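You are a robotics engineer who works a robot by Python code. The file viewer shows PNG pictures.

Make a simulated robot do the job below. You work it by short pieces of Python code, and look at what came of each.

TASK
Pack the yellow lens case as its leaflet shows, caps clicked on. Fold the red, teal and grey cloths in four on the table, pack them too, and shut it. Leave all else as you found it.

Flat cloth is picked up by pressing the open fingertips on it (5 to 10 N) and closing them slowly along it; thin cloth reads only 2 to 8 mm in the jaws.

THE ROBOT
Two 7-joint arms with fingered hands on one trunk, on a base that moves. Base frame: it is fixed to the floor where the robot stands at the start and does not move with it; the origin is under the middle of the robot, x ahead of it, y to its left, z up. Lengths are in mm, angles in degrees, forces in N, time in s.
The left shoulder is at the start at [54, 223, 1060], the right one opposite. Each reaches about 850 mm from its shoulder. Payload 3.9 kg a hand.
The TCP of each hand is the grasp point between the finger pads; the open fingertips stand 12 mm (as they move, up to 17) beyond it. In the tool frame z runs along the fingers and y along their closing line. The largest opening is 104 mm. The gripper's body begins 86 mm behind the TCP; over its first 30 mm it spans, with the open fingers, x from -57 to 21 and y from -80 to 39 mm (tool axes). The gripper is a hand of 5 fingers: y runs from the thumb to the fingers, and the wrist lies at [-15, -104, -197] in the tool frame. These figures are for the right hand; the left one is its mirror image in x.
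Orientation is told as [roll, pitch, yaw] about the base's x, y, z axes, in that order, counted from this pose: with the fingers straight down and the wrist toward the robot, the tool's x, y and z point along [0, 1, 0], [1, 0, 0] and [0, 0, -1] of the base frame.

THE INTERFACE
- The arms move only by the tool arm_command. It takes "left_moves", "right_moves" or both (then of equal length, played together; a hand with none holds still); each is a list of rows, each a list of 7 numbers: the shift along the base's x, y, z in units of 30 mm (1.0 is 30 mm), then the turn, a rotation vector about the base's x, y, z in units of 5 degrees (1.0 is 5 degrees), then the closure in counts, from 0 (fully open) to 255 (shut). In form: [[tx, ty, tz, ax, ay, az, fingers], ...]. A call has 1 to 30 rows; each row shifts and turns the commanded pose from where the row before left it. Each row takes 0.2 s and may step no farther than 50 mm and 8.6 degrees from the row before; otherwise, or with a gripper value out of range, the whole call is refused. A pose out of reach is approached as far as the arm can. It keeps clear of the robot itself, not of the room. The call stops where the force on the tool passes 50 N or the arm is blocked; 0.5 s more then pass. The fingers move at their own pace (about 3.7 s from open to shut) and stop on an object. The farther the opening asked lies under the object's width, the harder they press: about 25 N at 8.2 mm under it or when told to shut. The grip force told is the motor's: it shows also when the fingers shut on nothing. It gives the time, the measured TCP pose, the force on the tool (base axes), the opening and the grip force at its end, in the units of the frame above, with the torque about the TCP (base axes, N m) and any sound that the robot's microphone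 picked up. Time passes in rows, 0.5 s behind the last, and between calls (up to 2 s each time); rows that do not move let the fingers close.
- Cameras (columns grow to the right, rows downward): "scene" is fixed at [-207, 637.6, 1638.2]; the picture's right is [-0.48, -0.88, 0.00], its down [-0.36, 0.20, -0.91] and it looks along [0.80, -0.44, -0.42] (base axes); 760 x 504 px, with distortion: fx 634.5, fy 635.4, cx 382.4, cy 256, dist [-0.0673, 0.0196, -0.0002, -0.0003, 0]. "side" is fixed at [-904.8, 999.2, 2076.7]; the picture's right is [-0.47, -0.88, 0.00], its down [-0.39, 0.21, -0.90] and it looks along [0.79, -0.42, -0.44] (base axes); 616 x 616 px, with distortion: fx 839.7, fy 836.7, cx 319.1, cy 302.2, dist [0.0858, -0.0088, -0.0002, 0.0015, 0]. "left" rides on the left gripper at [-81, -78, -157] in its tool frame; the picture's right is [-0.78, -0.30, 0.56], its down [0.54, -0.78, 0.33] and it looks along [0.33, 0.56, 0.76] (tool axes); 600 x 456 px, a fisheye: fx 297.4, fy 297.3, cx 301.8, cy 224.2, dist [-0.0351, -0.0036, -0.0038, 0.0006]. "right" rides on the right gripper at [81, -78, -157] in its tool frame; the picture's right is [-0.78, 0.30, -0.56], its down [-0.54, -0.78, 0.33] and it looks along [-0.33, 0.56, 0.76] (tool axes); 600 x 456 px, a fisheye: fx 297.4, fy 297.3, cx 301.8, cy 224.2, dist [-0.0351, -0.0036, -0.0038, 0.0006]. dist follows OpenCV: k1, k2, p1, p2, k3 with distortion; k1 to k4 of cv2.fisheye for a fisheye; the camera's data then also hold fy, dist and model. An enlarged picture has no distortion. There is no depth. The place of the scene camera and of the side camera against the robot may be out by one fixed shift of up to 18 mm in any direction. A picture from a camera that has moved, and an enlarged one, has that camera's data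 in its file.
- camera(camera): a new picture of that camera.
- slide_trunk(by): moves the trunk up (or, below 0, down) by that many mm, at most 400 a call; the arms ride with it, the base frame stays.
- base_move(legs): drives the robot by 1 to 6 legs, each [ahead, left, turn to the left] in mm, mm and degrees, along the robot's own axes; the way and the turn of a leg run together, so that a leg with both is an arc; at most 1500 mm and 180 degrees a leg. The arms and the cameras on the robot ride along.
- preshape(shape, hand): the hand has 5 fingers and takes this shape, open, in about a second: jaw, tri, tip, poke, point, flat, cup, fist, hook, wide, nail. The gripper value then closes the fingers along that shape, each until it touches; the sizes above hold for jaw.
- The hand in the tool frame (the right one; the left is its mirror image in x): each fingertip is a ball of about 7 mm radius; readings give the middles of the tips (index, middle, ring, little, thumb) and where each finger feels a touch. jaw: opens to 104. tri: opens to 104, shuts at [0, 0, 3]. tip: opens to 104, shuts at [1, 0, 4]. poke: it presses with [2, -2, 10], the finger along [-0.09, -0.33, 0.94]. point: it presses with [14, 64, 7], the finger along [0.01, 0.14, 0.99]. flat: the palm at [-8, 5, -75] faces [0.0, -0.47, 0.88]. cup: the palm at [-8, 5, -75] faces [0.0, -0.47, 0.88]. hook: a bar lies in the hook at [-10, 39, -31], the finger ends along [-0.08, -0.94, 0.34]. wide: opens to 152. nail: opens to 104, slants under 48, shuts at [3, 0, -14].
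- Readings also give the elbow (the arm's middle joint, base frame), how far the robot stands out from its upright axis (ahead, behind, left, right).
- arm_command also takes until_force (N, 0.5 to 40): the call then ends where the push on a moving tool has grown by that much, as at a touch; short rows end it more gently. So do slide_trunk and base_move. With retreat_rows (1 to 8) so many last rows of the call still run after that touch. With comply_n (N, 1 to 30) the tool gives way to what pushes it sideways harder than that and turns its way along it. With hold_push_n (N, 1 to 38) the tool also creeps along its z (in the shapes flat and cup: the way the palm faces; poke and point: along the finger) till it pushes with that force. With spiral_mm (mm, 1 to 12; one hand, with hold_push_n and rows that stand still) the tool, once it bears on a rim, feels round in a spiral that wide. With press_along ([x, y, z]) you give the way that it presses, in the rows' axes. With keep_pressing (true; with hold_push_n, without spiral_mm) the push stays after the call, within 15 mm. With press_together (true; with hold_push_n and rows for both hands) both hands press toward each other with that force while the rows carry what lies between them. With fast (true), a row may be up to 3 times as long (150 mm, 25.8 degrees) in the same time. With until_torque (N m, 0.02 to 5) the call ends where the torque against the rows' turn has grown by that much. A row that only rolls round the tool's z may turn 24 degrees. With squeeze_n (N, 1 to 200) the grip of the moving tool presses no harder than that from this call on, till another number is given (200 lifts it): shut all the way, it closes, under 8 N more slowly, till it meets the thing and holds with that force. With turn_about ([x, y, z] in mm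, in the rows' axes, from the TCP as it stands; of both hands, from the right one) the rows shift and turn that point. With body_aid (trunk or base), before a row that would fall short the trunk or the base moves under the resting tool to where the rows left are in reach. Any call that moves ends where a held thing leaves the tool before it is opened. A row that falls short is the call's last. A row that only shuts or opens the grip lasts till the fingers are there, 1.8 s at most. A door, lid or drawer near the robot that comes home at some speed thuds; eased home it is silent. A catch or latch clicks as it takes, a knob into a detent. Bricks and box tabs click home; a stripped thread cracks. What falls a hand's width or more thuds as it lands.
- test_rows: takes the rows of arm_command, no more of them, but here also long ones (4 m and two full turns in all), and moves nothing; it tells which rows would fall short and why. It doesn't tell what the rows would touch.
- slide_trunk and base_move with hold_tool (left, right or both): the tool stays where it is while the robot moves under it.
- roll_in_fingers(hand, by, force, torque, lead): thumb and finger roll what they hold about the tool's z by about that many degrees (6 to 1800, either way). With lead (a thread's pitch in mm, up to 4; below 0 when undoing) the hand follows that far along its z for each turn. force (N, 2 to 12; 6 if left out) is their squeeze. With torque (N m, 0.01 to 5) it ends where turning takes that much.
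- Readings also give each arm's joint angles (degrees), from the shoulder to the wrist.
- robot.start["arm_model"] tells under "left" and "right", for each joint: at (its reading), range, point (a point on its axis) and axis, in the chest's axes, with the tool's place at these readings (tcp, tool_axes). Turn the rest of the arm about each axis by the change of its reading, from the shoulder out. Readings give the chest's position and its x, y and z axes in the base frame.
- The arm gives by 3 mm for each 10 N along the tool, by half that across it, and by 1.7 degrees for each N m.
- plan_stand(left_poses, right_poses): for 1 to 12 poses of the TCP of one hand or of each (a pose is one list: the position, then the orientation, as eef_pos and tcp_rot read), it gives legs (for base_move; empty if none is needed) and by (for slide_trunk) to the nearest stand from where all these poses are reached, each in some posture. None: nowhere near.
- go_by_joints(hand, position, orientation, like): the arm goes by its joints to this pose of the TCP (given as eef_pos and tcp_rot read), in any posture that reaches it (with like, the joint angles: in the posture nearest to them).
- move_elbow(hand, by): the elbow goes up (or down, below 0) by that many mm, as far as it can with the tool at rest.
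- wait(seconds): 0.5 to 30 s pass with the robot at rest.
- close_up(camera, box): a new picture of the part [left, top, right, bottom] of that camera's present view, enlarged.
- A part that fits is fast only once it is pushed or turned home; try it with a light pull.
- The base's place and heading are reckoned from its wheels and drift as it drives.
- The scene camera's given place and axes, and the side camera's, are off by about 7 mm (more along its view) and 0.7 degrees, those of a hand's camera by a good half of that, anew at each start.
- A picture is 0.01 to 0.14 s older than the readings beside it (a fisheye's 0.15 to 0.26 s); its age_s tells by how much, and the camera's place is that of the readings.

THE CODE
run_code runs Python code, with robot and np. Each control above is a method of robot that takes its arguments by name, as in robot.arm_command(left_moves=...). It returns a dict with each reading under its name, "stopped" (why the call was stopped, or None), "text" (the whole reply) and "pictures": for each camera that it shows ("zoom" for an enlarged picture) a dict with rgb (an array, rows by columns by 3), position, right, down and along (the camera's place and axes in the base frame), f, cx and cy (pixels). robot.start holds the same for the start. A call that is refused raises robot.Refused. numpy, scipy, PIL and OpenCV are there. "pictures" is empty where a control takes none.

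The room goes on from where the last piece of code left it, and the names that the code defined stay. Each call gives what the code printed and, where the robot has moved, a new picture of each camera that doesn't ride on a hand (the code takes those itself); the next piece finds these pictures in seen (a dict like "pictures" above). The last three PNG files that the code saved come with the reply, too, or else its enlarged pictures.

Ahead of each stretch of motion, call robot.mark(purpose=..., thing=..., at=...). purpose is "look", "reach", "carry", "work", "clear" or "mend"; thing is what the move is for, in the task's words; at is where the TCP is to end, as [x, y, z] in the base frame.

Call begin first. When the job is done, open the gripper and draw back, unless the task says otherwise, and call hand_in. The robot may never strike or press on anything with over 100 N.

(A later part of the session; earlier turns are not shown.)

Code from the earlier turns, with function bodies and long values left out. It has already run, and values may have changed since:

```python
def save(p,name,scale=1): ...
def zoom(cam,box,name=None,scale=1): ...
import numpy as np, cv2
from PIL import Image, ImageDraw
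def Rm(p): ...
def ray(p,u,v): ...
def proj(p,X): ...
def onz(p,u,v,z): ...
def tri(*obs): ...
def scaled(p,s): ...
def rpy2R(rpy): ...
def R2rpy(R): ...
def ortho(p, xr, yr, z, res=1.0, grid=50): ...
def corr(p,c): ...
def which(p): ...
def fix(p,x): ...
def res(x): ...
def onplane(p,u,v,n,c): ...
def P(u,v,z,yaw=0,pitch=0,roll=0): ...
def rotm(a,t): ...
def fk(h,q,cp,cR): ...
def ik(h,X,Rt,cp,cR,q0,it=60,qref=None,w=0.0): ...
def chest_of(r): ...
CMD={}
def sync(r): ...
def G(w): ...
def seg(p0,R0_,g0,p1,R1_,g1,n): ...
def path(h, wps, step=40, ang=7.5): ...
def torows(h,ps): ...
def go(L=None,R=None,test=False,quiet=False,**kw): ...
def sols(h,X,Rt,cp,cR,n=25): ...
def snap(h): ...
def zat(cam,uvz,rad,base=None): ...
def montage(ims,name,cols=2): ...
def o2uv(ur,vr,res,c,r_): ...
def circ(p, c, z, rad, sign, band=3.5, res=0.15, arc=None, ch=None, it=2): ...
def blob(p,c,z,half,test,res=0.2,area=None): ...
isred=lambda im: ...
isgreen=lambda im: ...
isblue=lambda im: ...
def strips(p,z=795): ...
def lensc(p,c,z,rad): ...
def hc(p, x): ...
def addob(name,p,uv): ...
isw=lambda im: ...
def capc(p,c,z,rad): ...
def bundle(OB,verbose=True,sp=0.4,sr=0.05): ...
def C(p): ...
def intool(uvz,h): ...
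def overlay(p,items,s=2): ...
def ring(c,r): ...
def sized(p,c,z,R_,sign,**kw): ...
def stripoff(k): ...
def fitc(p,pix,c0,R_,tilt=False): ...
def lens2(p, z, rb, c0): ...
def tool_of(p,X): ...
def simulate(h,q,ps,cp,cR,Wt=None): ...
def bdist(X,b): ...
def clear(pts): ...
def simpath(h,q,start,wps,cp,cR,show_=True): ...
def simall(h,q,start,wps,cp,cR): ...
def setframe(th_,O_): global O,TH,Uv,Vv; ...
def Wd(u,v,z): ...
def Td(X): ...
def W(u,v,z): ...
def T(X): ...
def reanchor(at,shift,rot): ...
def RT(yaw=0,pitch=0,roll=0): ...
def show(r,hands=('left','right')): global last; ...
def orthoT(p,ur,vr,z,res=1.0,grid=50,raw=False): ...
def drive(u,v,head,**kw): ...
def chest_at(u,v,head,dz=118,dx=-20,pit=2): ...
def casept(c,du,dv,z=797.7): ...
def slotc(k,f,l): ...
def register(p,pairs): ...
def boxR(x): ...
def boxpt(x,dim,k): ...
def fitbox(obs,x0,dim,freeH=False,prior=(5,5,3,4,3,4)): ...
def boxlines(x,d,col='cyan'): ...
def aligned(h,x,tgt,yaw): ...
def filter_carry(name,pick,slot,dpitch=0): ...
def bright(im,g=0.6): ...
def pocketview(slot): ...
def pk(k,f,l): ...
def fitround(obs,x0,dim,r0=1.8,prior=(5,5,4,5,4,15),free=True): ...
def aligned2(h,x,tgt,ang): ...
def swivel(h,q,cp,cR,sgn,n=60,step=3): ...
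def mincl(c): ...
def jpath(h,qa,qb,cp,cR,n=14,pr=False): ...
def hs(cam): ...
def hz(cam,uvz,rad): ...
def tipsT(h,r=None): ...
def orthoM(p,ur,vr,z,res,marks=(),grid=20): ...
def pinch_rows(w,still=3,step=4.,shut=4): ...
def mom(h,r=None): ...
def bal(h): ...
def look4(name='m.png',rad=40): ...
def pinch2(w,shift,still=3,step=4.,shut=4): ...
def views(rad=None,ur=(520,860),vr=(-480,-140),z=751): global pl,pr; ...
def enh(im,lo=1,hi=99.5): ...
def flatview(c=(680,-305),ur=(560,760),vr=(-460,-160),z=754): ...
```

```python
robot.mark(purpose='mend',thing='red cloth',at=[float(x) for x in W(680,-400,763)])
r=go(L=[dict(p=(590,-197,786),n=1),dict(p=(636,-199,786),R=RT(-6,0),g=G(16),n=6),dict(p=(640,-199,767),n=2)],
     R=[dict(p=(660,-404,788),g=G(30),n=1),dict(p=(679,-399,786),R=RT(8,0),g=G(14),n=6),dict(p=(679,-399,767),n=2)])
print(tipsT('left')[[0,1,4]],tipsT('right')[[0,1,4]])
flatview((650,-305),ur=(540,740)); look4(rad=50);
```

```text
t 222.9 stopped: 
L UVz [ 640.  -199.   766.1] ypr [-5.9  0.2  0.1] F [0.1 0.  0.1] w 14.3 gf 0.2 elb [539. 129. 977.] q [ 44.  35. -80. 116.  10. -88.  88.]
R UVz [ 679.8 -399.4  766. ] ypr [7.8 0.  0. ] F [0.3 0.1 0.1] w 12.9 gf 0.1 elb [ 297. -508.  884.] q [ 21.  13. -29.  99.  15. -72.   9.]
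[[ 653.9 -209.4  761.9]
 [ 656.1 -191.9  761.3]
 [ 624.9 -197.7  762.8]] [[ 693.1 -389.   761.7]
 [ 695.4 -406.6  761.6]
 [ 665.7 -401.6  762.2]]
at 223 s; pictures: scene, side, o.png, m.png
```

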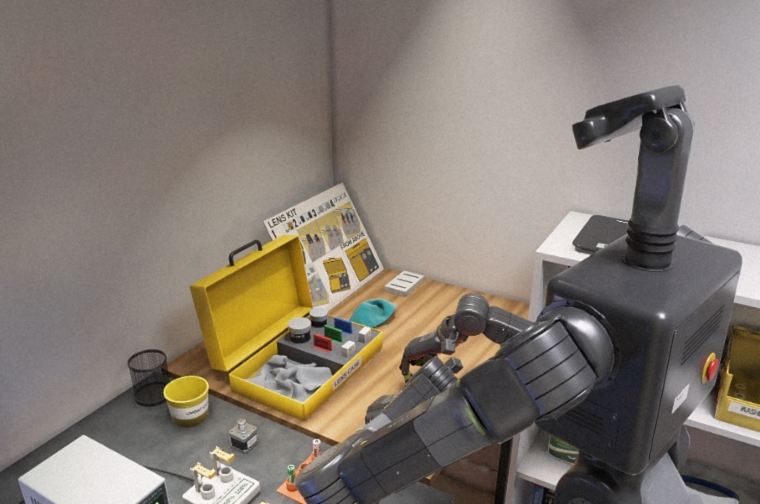

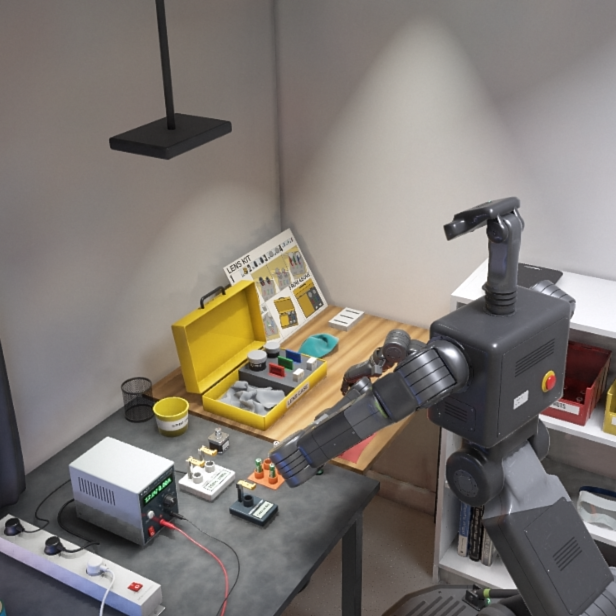

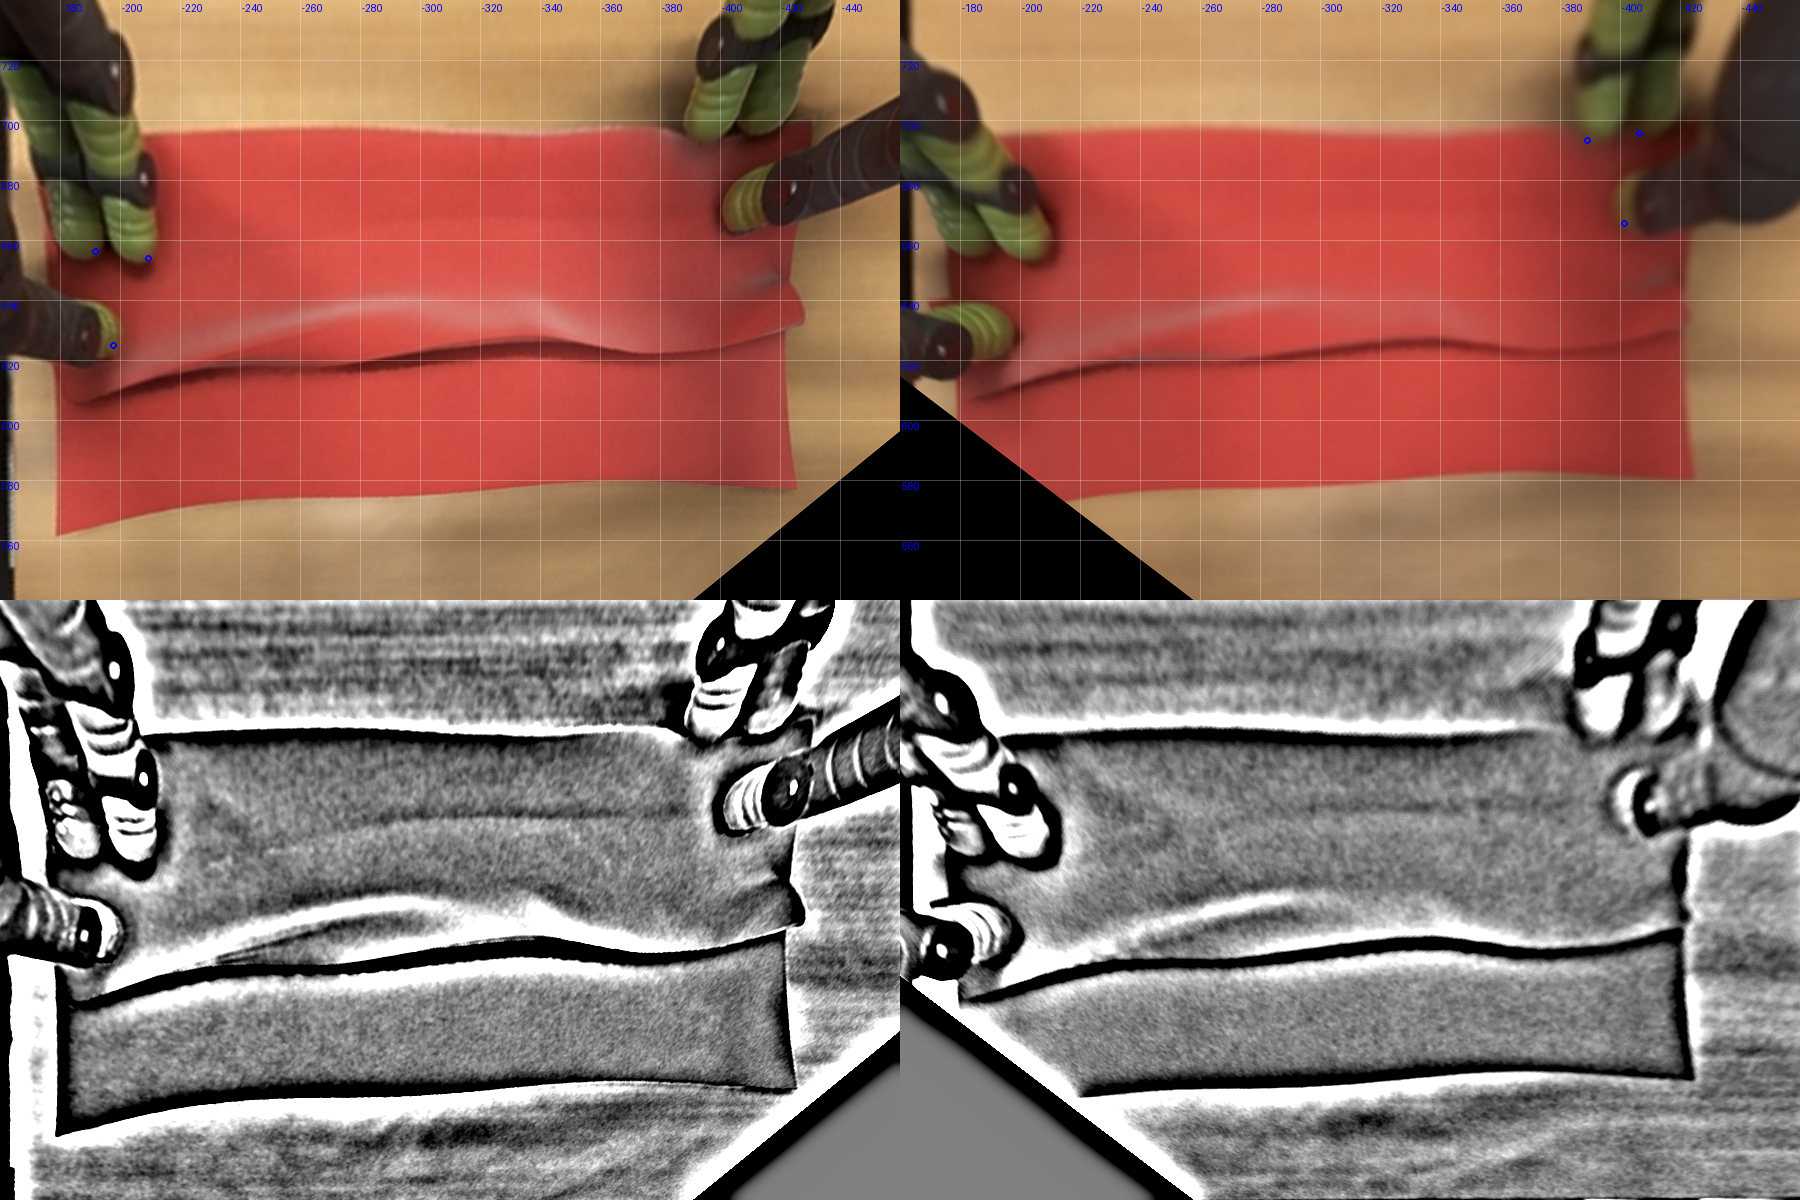

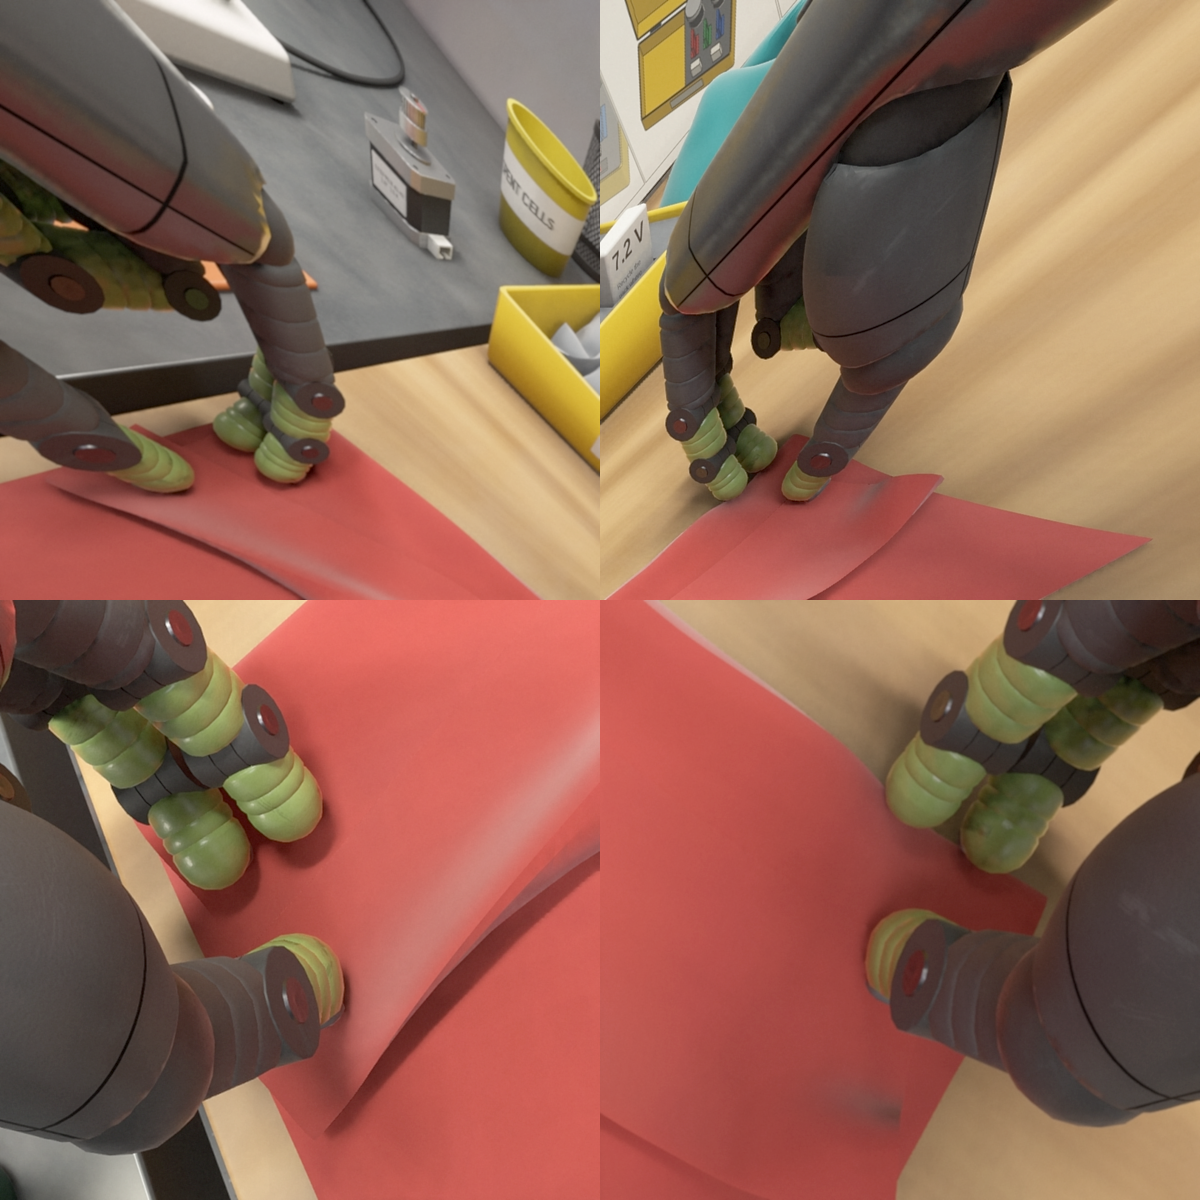

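```python
r=go(L=[dict(d=(2,0,4),n=1),dict(d=(2,0,0),n=1),dict(d=(0,0,-6.5),n=1)],R=[dict(d=(0,0,9),n=1),dict(d=(-8,0,0),n=1),dict(d=(0,0,-11.5),n=1)],quiet=True)
Z0={h:(np.array(last[h+'_moment']),np.array(last[h+'_ft_force'])) for h in ('left','right')}
def spread(w0,w1,yaw,n,still=3):
    a=np.radians(yaw); ws=[dict(n=still,g=G(w0))] if still else []
    for k in range(1,n+1):
        dw=(w1-w0)/n; ws.append(dict(d=(-dw/2*np.cos(a),-dw/2*np.sin(a),0),n=1,g=G(w0+dw*k)))
    return ws
robot.mark(purpose='work',thing='red cloth',at=[float(x) for x in W(650,-402,762)])
r=go(L=spread(16,48,-6,8),R=spread(14,50,8,8),hold_push_n=6,keep_pressing=True)
bal('left'); bal('right')
print(tipsT('left')[[0,1,4]],tipsT('right')[[0,1,4]])
flatview((650,-305),ur=(540,740)); look4(rad=50);
```

```text
t 226.8 stopped: 
L UVz [ 627.2 -198.5  762.8] ypr [-6.   0.3 -0.2] F [-1.5 -0.2  6.5] w 49.3 gf 14.7 elb [534. 130. 972.] q [ 42.  34. -80. 118.   9. -89.  88.]
R UVz [ 654.2 -401.   762.6] ypr [7.7 0.  0. ] F [1.2 1.5 6. ] w 54.6 gf 0.0 elb [ 273. -513.  879.] q [ 17.  15. -29. 104.  15. -73.  10.]
left F [-1.5 -0.5  5.4] M [-0.028, 0.182, 0.01] load centre dU,dV -33.8 -5.2 tips [[-9.4, 28.2, 4.2], [9.4, 29.7, 4.2], [-0.5, -35.0, 3.8]] z [758.5 758.4 759.2]
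right F [1.3 1.3 5.3] M [-0.022, 0.249, -0.05] load centre dU,dV -47.0 -4.1 tips [[7.7, 31.8, 4.4], [-9.1, 31.6, 4.2], [1.3, -37.9, 3.8]] z [758.2 758.4 758.8]
[[ 654.3 -210.8  758.5]
 [ 657.7 -192.3  758.4]
 [ 592.4 -195.4  759.2]] [[ 684.7 -389.1  758.2]
 [ 686.8 -405.7  758.4]
 [ 616.5 -404.8  758.8]]
at 228 s; pictures: scene, side, o.png, m.png
```

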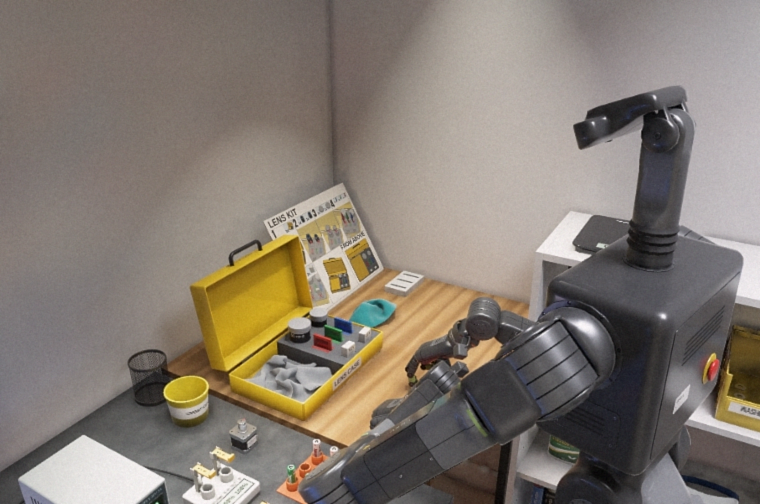

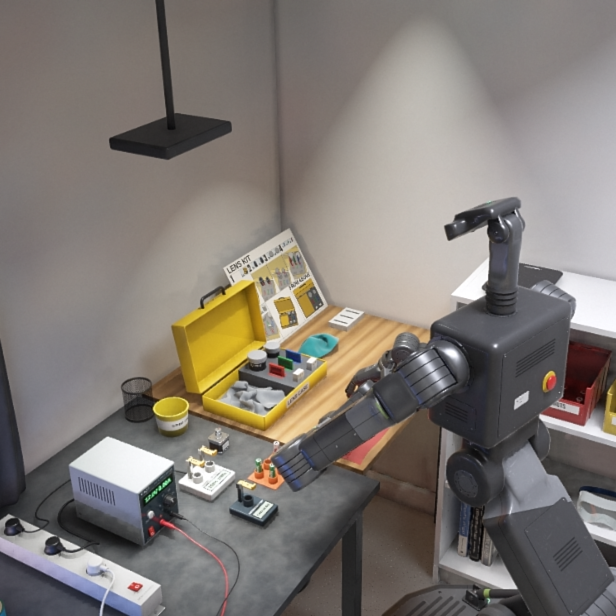

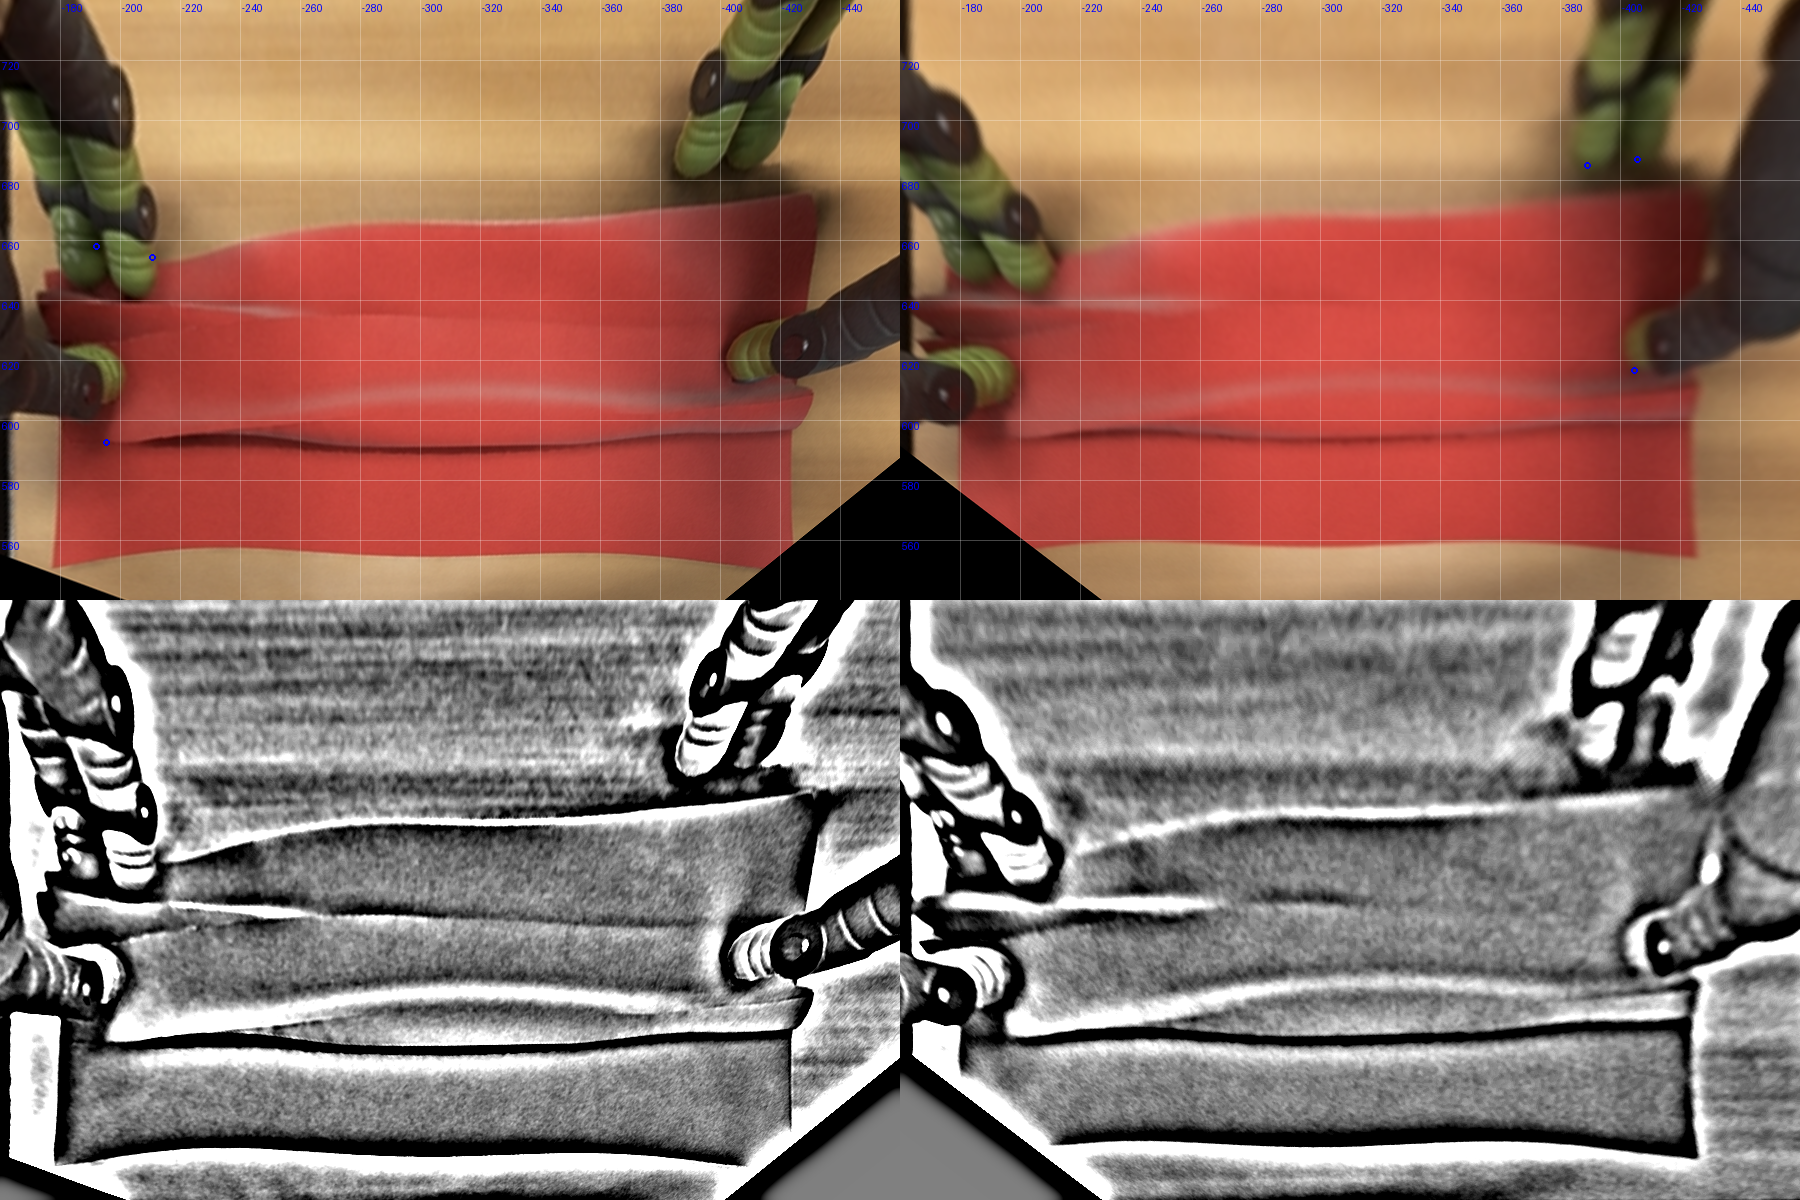

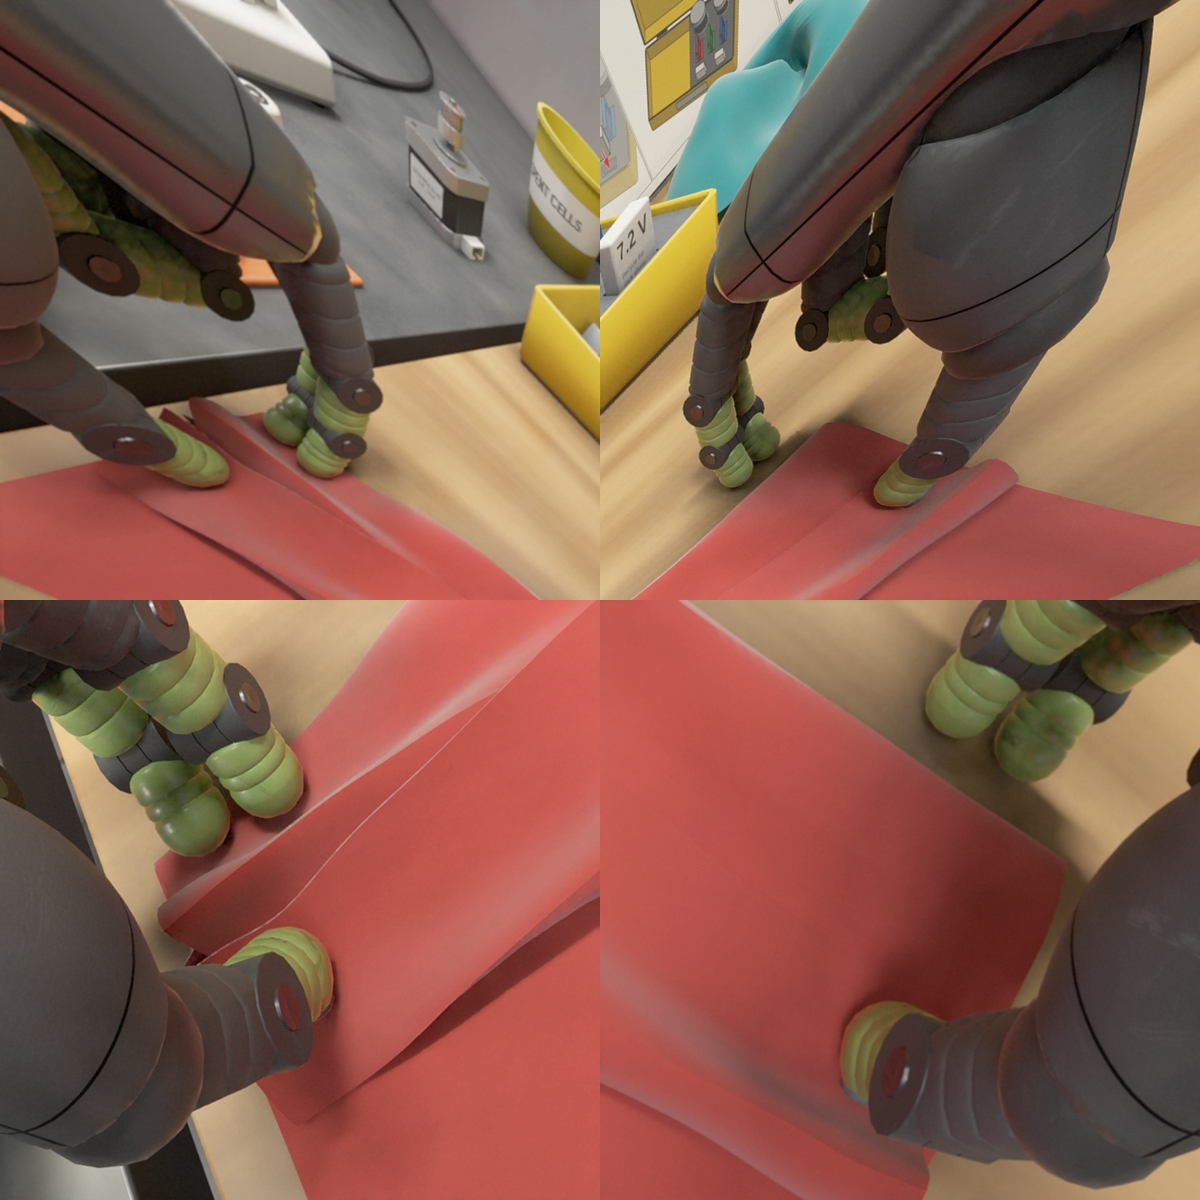

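```python
r=robot.camera(camera='left'); print(r.keys()); print(r['text'][:1500])
a=hz('left',(625,-200,757),45); b=hz('right',(625,-200,757),50); c=hz('left',(640,-400,757),55); d=hz('right',(640,-400,757),55)
montage([Image.fromarray(np.clip(255*(p['rgb']/255.)**0.8,0,255).astype(np.uint8)) for p in (a,b,c,d)],'m.png',2)
```

```text
dict_keys(['stopped', 'text', 'taken', 'pictures'])
taken
at 228 s; pictures: m.png
```

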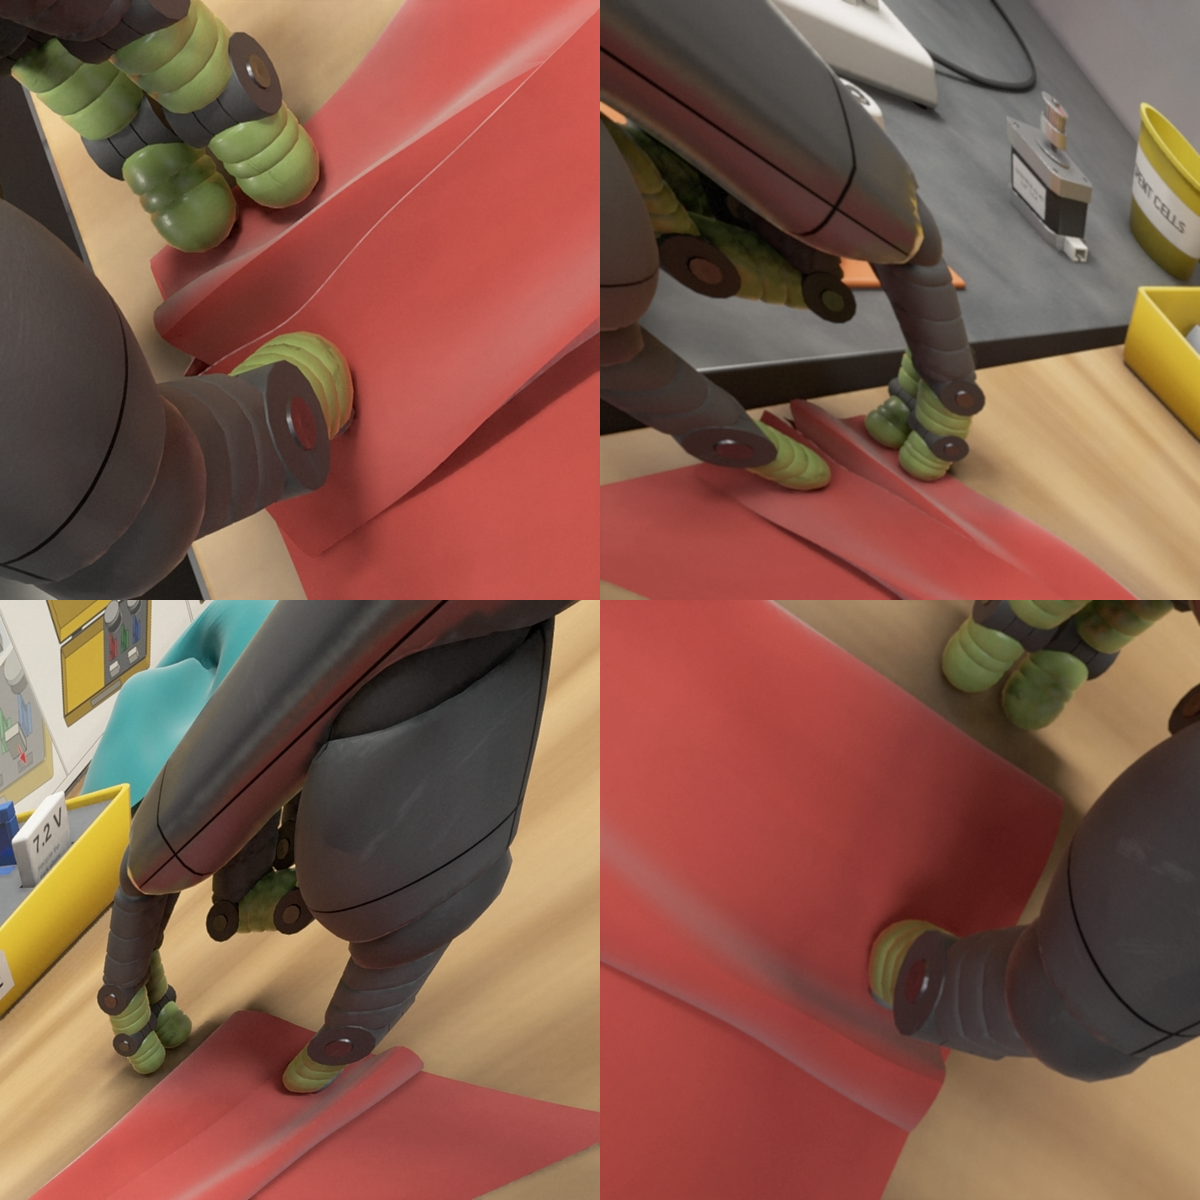

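```python
sync(last)
robot.mark(purpose='mend',thing='red cloth',at=[float(x) for x in W(645,-401,762)])
r=go(L=[dict(d=(4,0,0),R=RT(-6,1.2),g=G(34),n=2),dict(n=7)],
     R=[dict(d=(0,0,16),g=G(55),n=1),dict(p=(645,-401,779),R=RT(8,1.2),g=G(24),n=6),dict(p=(645,-401,767),n=2)])
print(tipsT('left')[[0,1,4]],tipsT('right')[[0,1,4]]); bal('left')
flatview((630,-305),ur=(520,720)); look4(rad=50);
```

```text
t 230.4 stopped: 
L UVz [ 632.  -197.8  762.2] ypr [-5.9  0.9 -0.2] F [0.8 0.3 5.3] w 28.0 gf 1.9 elb [534. 131. 973.] q [ 43.  35. -80. 117.  10. -89.  88.]
R UVz [ 644.8 -401.5  764.6] ypr [8.3 1.  0. ] F [0.1 0.2 0.3] w 22.4 gf 0.0 elb [ 269. -517.  879.] q [ 16.  15. -29. 105.  15. -74.  10.]
[[ 651.7 -207.7  758.7]
 [ 651.4 -190.7  758.5]
 [ 613.4 -196.9  760.5]] [[ 662.2 -390.8  759.1]
 [ 664.3 -407.5  760. ]
 [ 624.1 -404.3  761.7]]
left F [0.9 0.1 4.2] M [-0.123, -0.065, -0.03] load centre dU,dV 15.4 -29.2 tips [[-7.8, 20.7, 3.2], [9.1, 18.6, 3.4], [-1.0, -18.6, 2.0]] z [758.7 758.5 760.5]
at 230 s; pictures: scene, side, o.png, m.png
```

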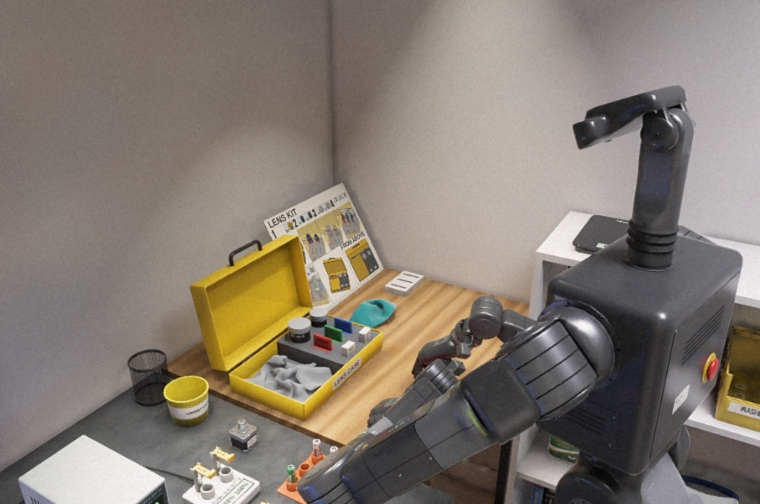

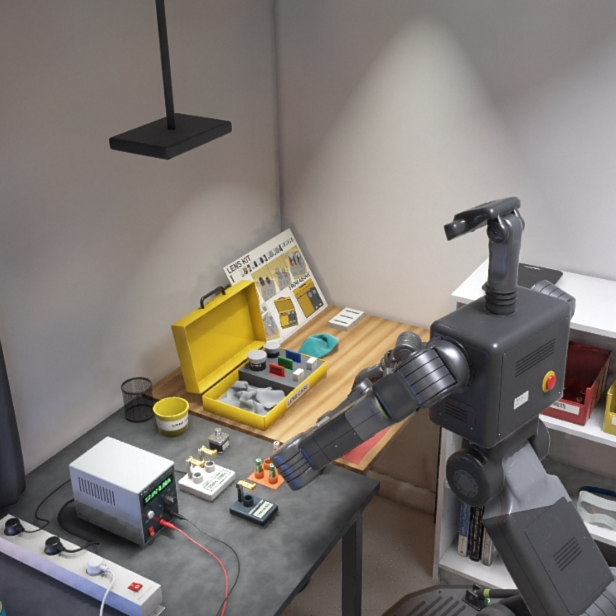

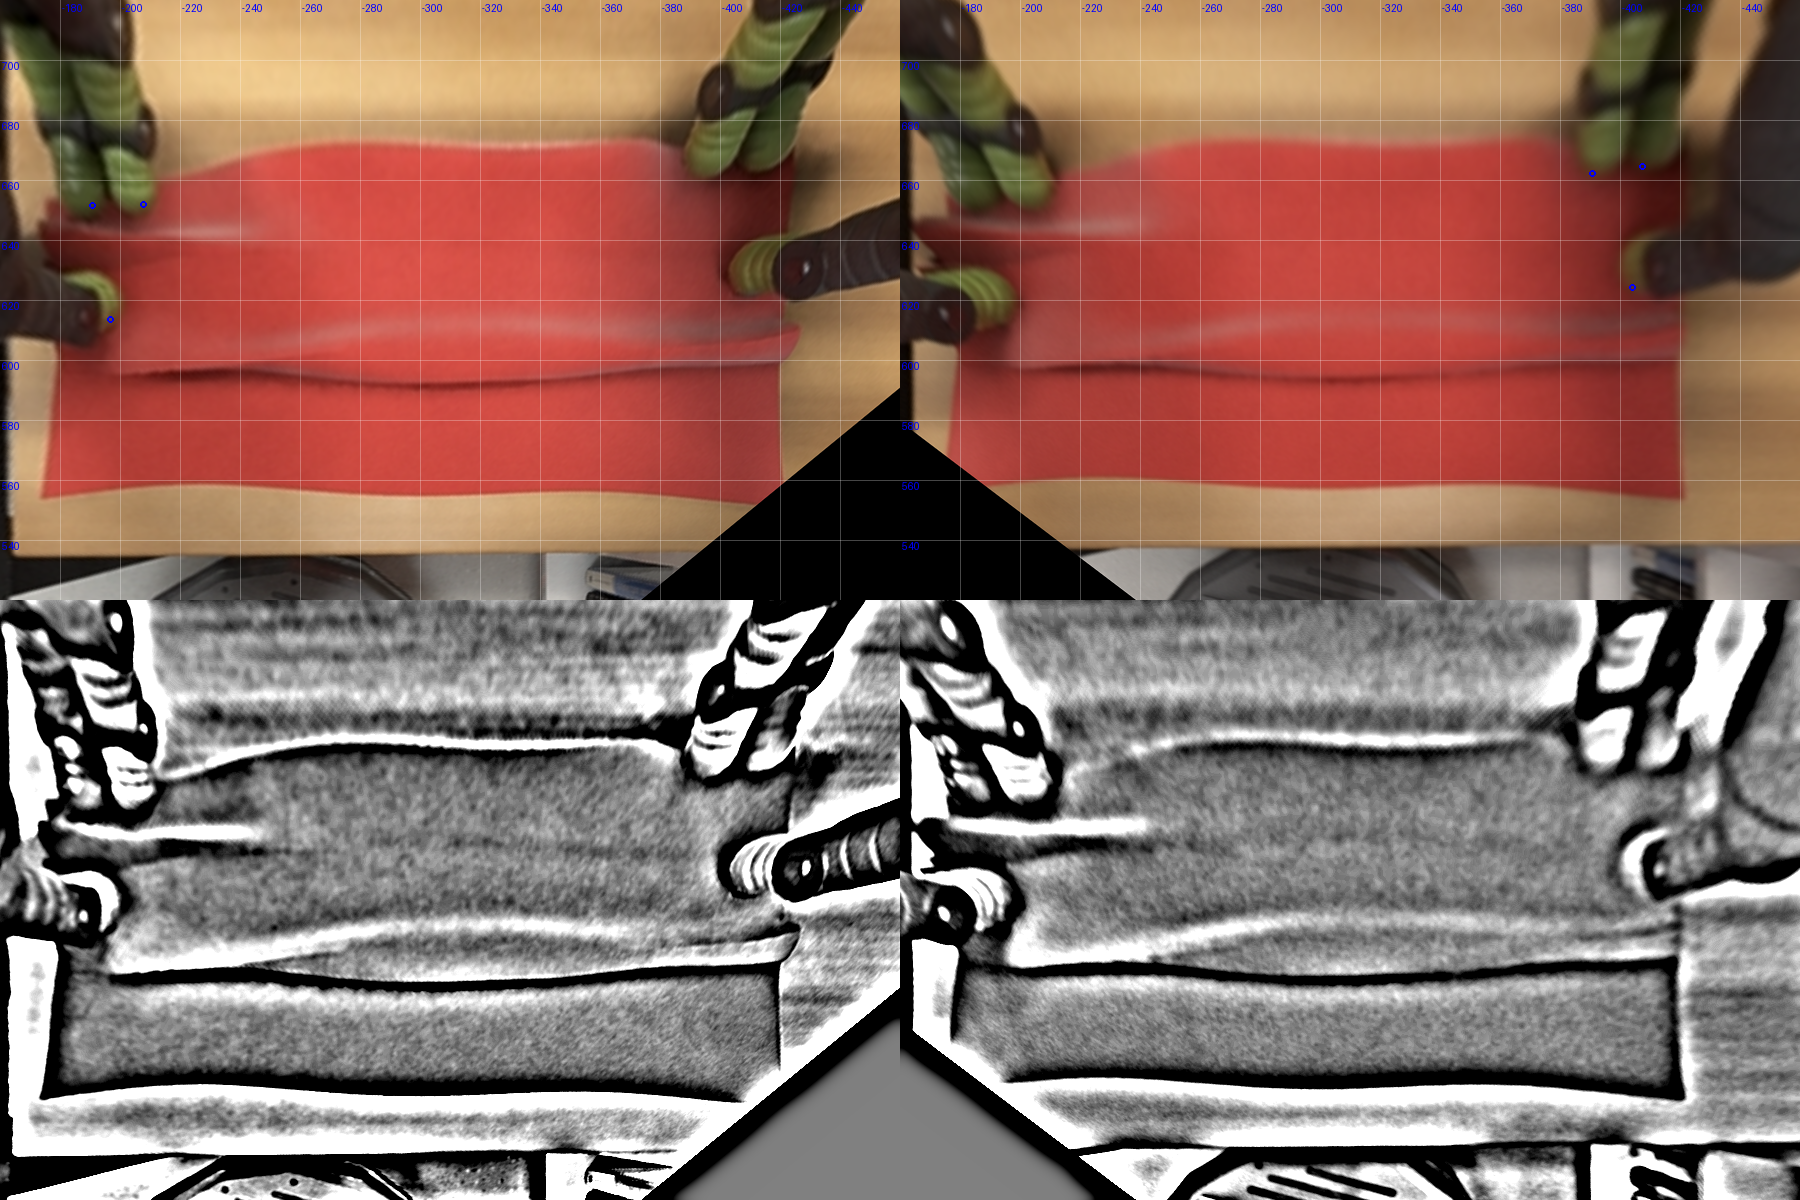

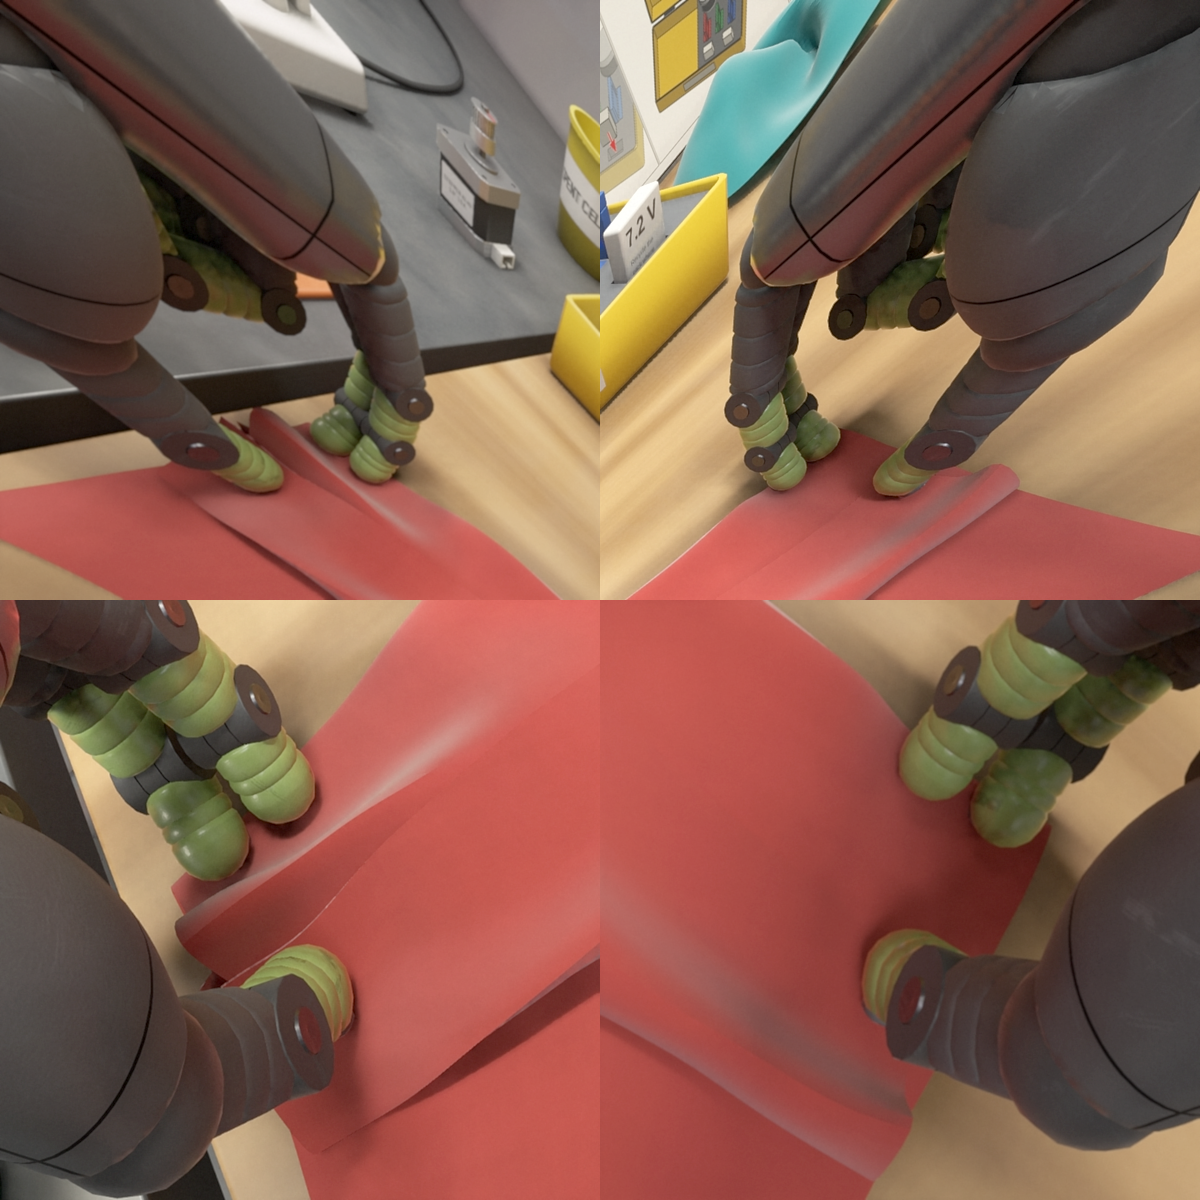

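```python
sync(last)
def spread2(w0,w1,yaw,n,still=2,p0=1.0,p1=0.5):
    a=np.radians(yaw); ws=[dict(n=still,g=G(w0))] if still else []
    for k in range(1,n+1):
        dw=(w1-w0)/n; ws.append(dict(d=(dw/2*np.cos(a),dw/2*np.sin(a),0),n=1,g=G(w0+dw*k)))
    return ws
robot.mark(purpose='work',thing='red cloth',at=[float(x) for x in W(680,-398,762)])
CMD['left']['R']=RT(-6,0.9); CMD['right']['R']=RT(8,1.0)
Lw=spread2(34,104,-6,14); Rw=spread2(26,104,8,14)
Lw[0]['R']=RT(-6,0.6); Rw[0]['R']=RT(8,0.6)
r=go(L=Lw,R=Rw,hold_push_n=6)
print(tipsT('left')[[0,1,4]],tipsT('right')[[0,1,4]]); bal('left'); bal('right')
flatview((670,-305),ur=(560,760)); look4(rad=65);
```

```text
t 234.2 stopped: 
L UVz [ 665.1 -200.8  761.2] ypr [-5.9  0.2  0.2] F [-0.4  0.6  2.6] w 96.2 gf 0.1 elb [541. 125. 977.] q [ 44.  34. -78. 112.  12. -85.  85.]
R UVz [ 682.6 -395.8  760.4] ypr [8.2 0.  0. ] F [-1.1 -0.3  5.1] w 102.9 gf 0.0 elb [ 298. -505.  884.] q [ 21.  12. -30.  97.  15. -71.   9.]
  > left_touch: [-, [10.0, 66.7, 10.7], -, -, -]
  > right_touch: [-, [-10.5, 67.8, 10.7], -, -, -]
[[ 722.2 -215.7  758.2]
 [ 728.6 -197.9  757.4]
 [ 605.8 -194.4  760.9]] [[ 737.7 -379.2  756.9]
 [ 747.9 -395.5  757.2]
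 [ 623.1 -404.6  759.5]]
left F [-0.3  0.3  1.5] M [-0.026, -0.137, 0.02] load centre dU,dV 91.2 -17.5 tips [[-9.0, 58.4, 2.8], [9.4, 62.9, 3.6], [0.2, -59.6, 0.5]] z [758.2 757.4 760.9]
right F [-1.  -0.4  4.4] M [-0.002, -0.211, -0.01] load centre dU,dV 47.9 -0.4 tips [[8.5, 56.9, 3.5], [-9.1, 64.7, 3.2], [-0.3, -60.1, 0.9]] z [756.9 757.2 759.5]
at 242 s; pictures: scene, side, o.png, m.png
```

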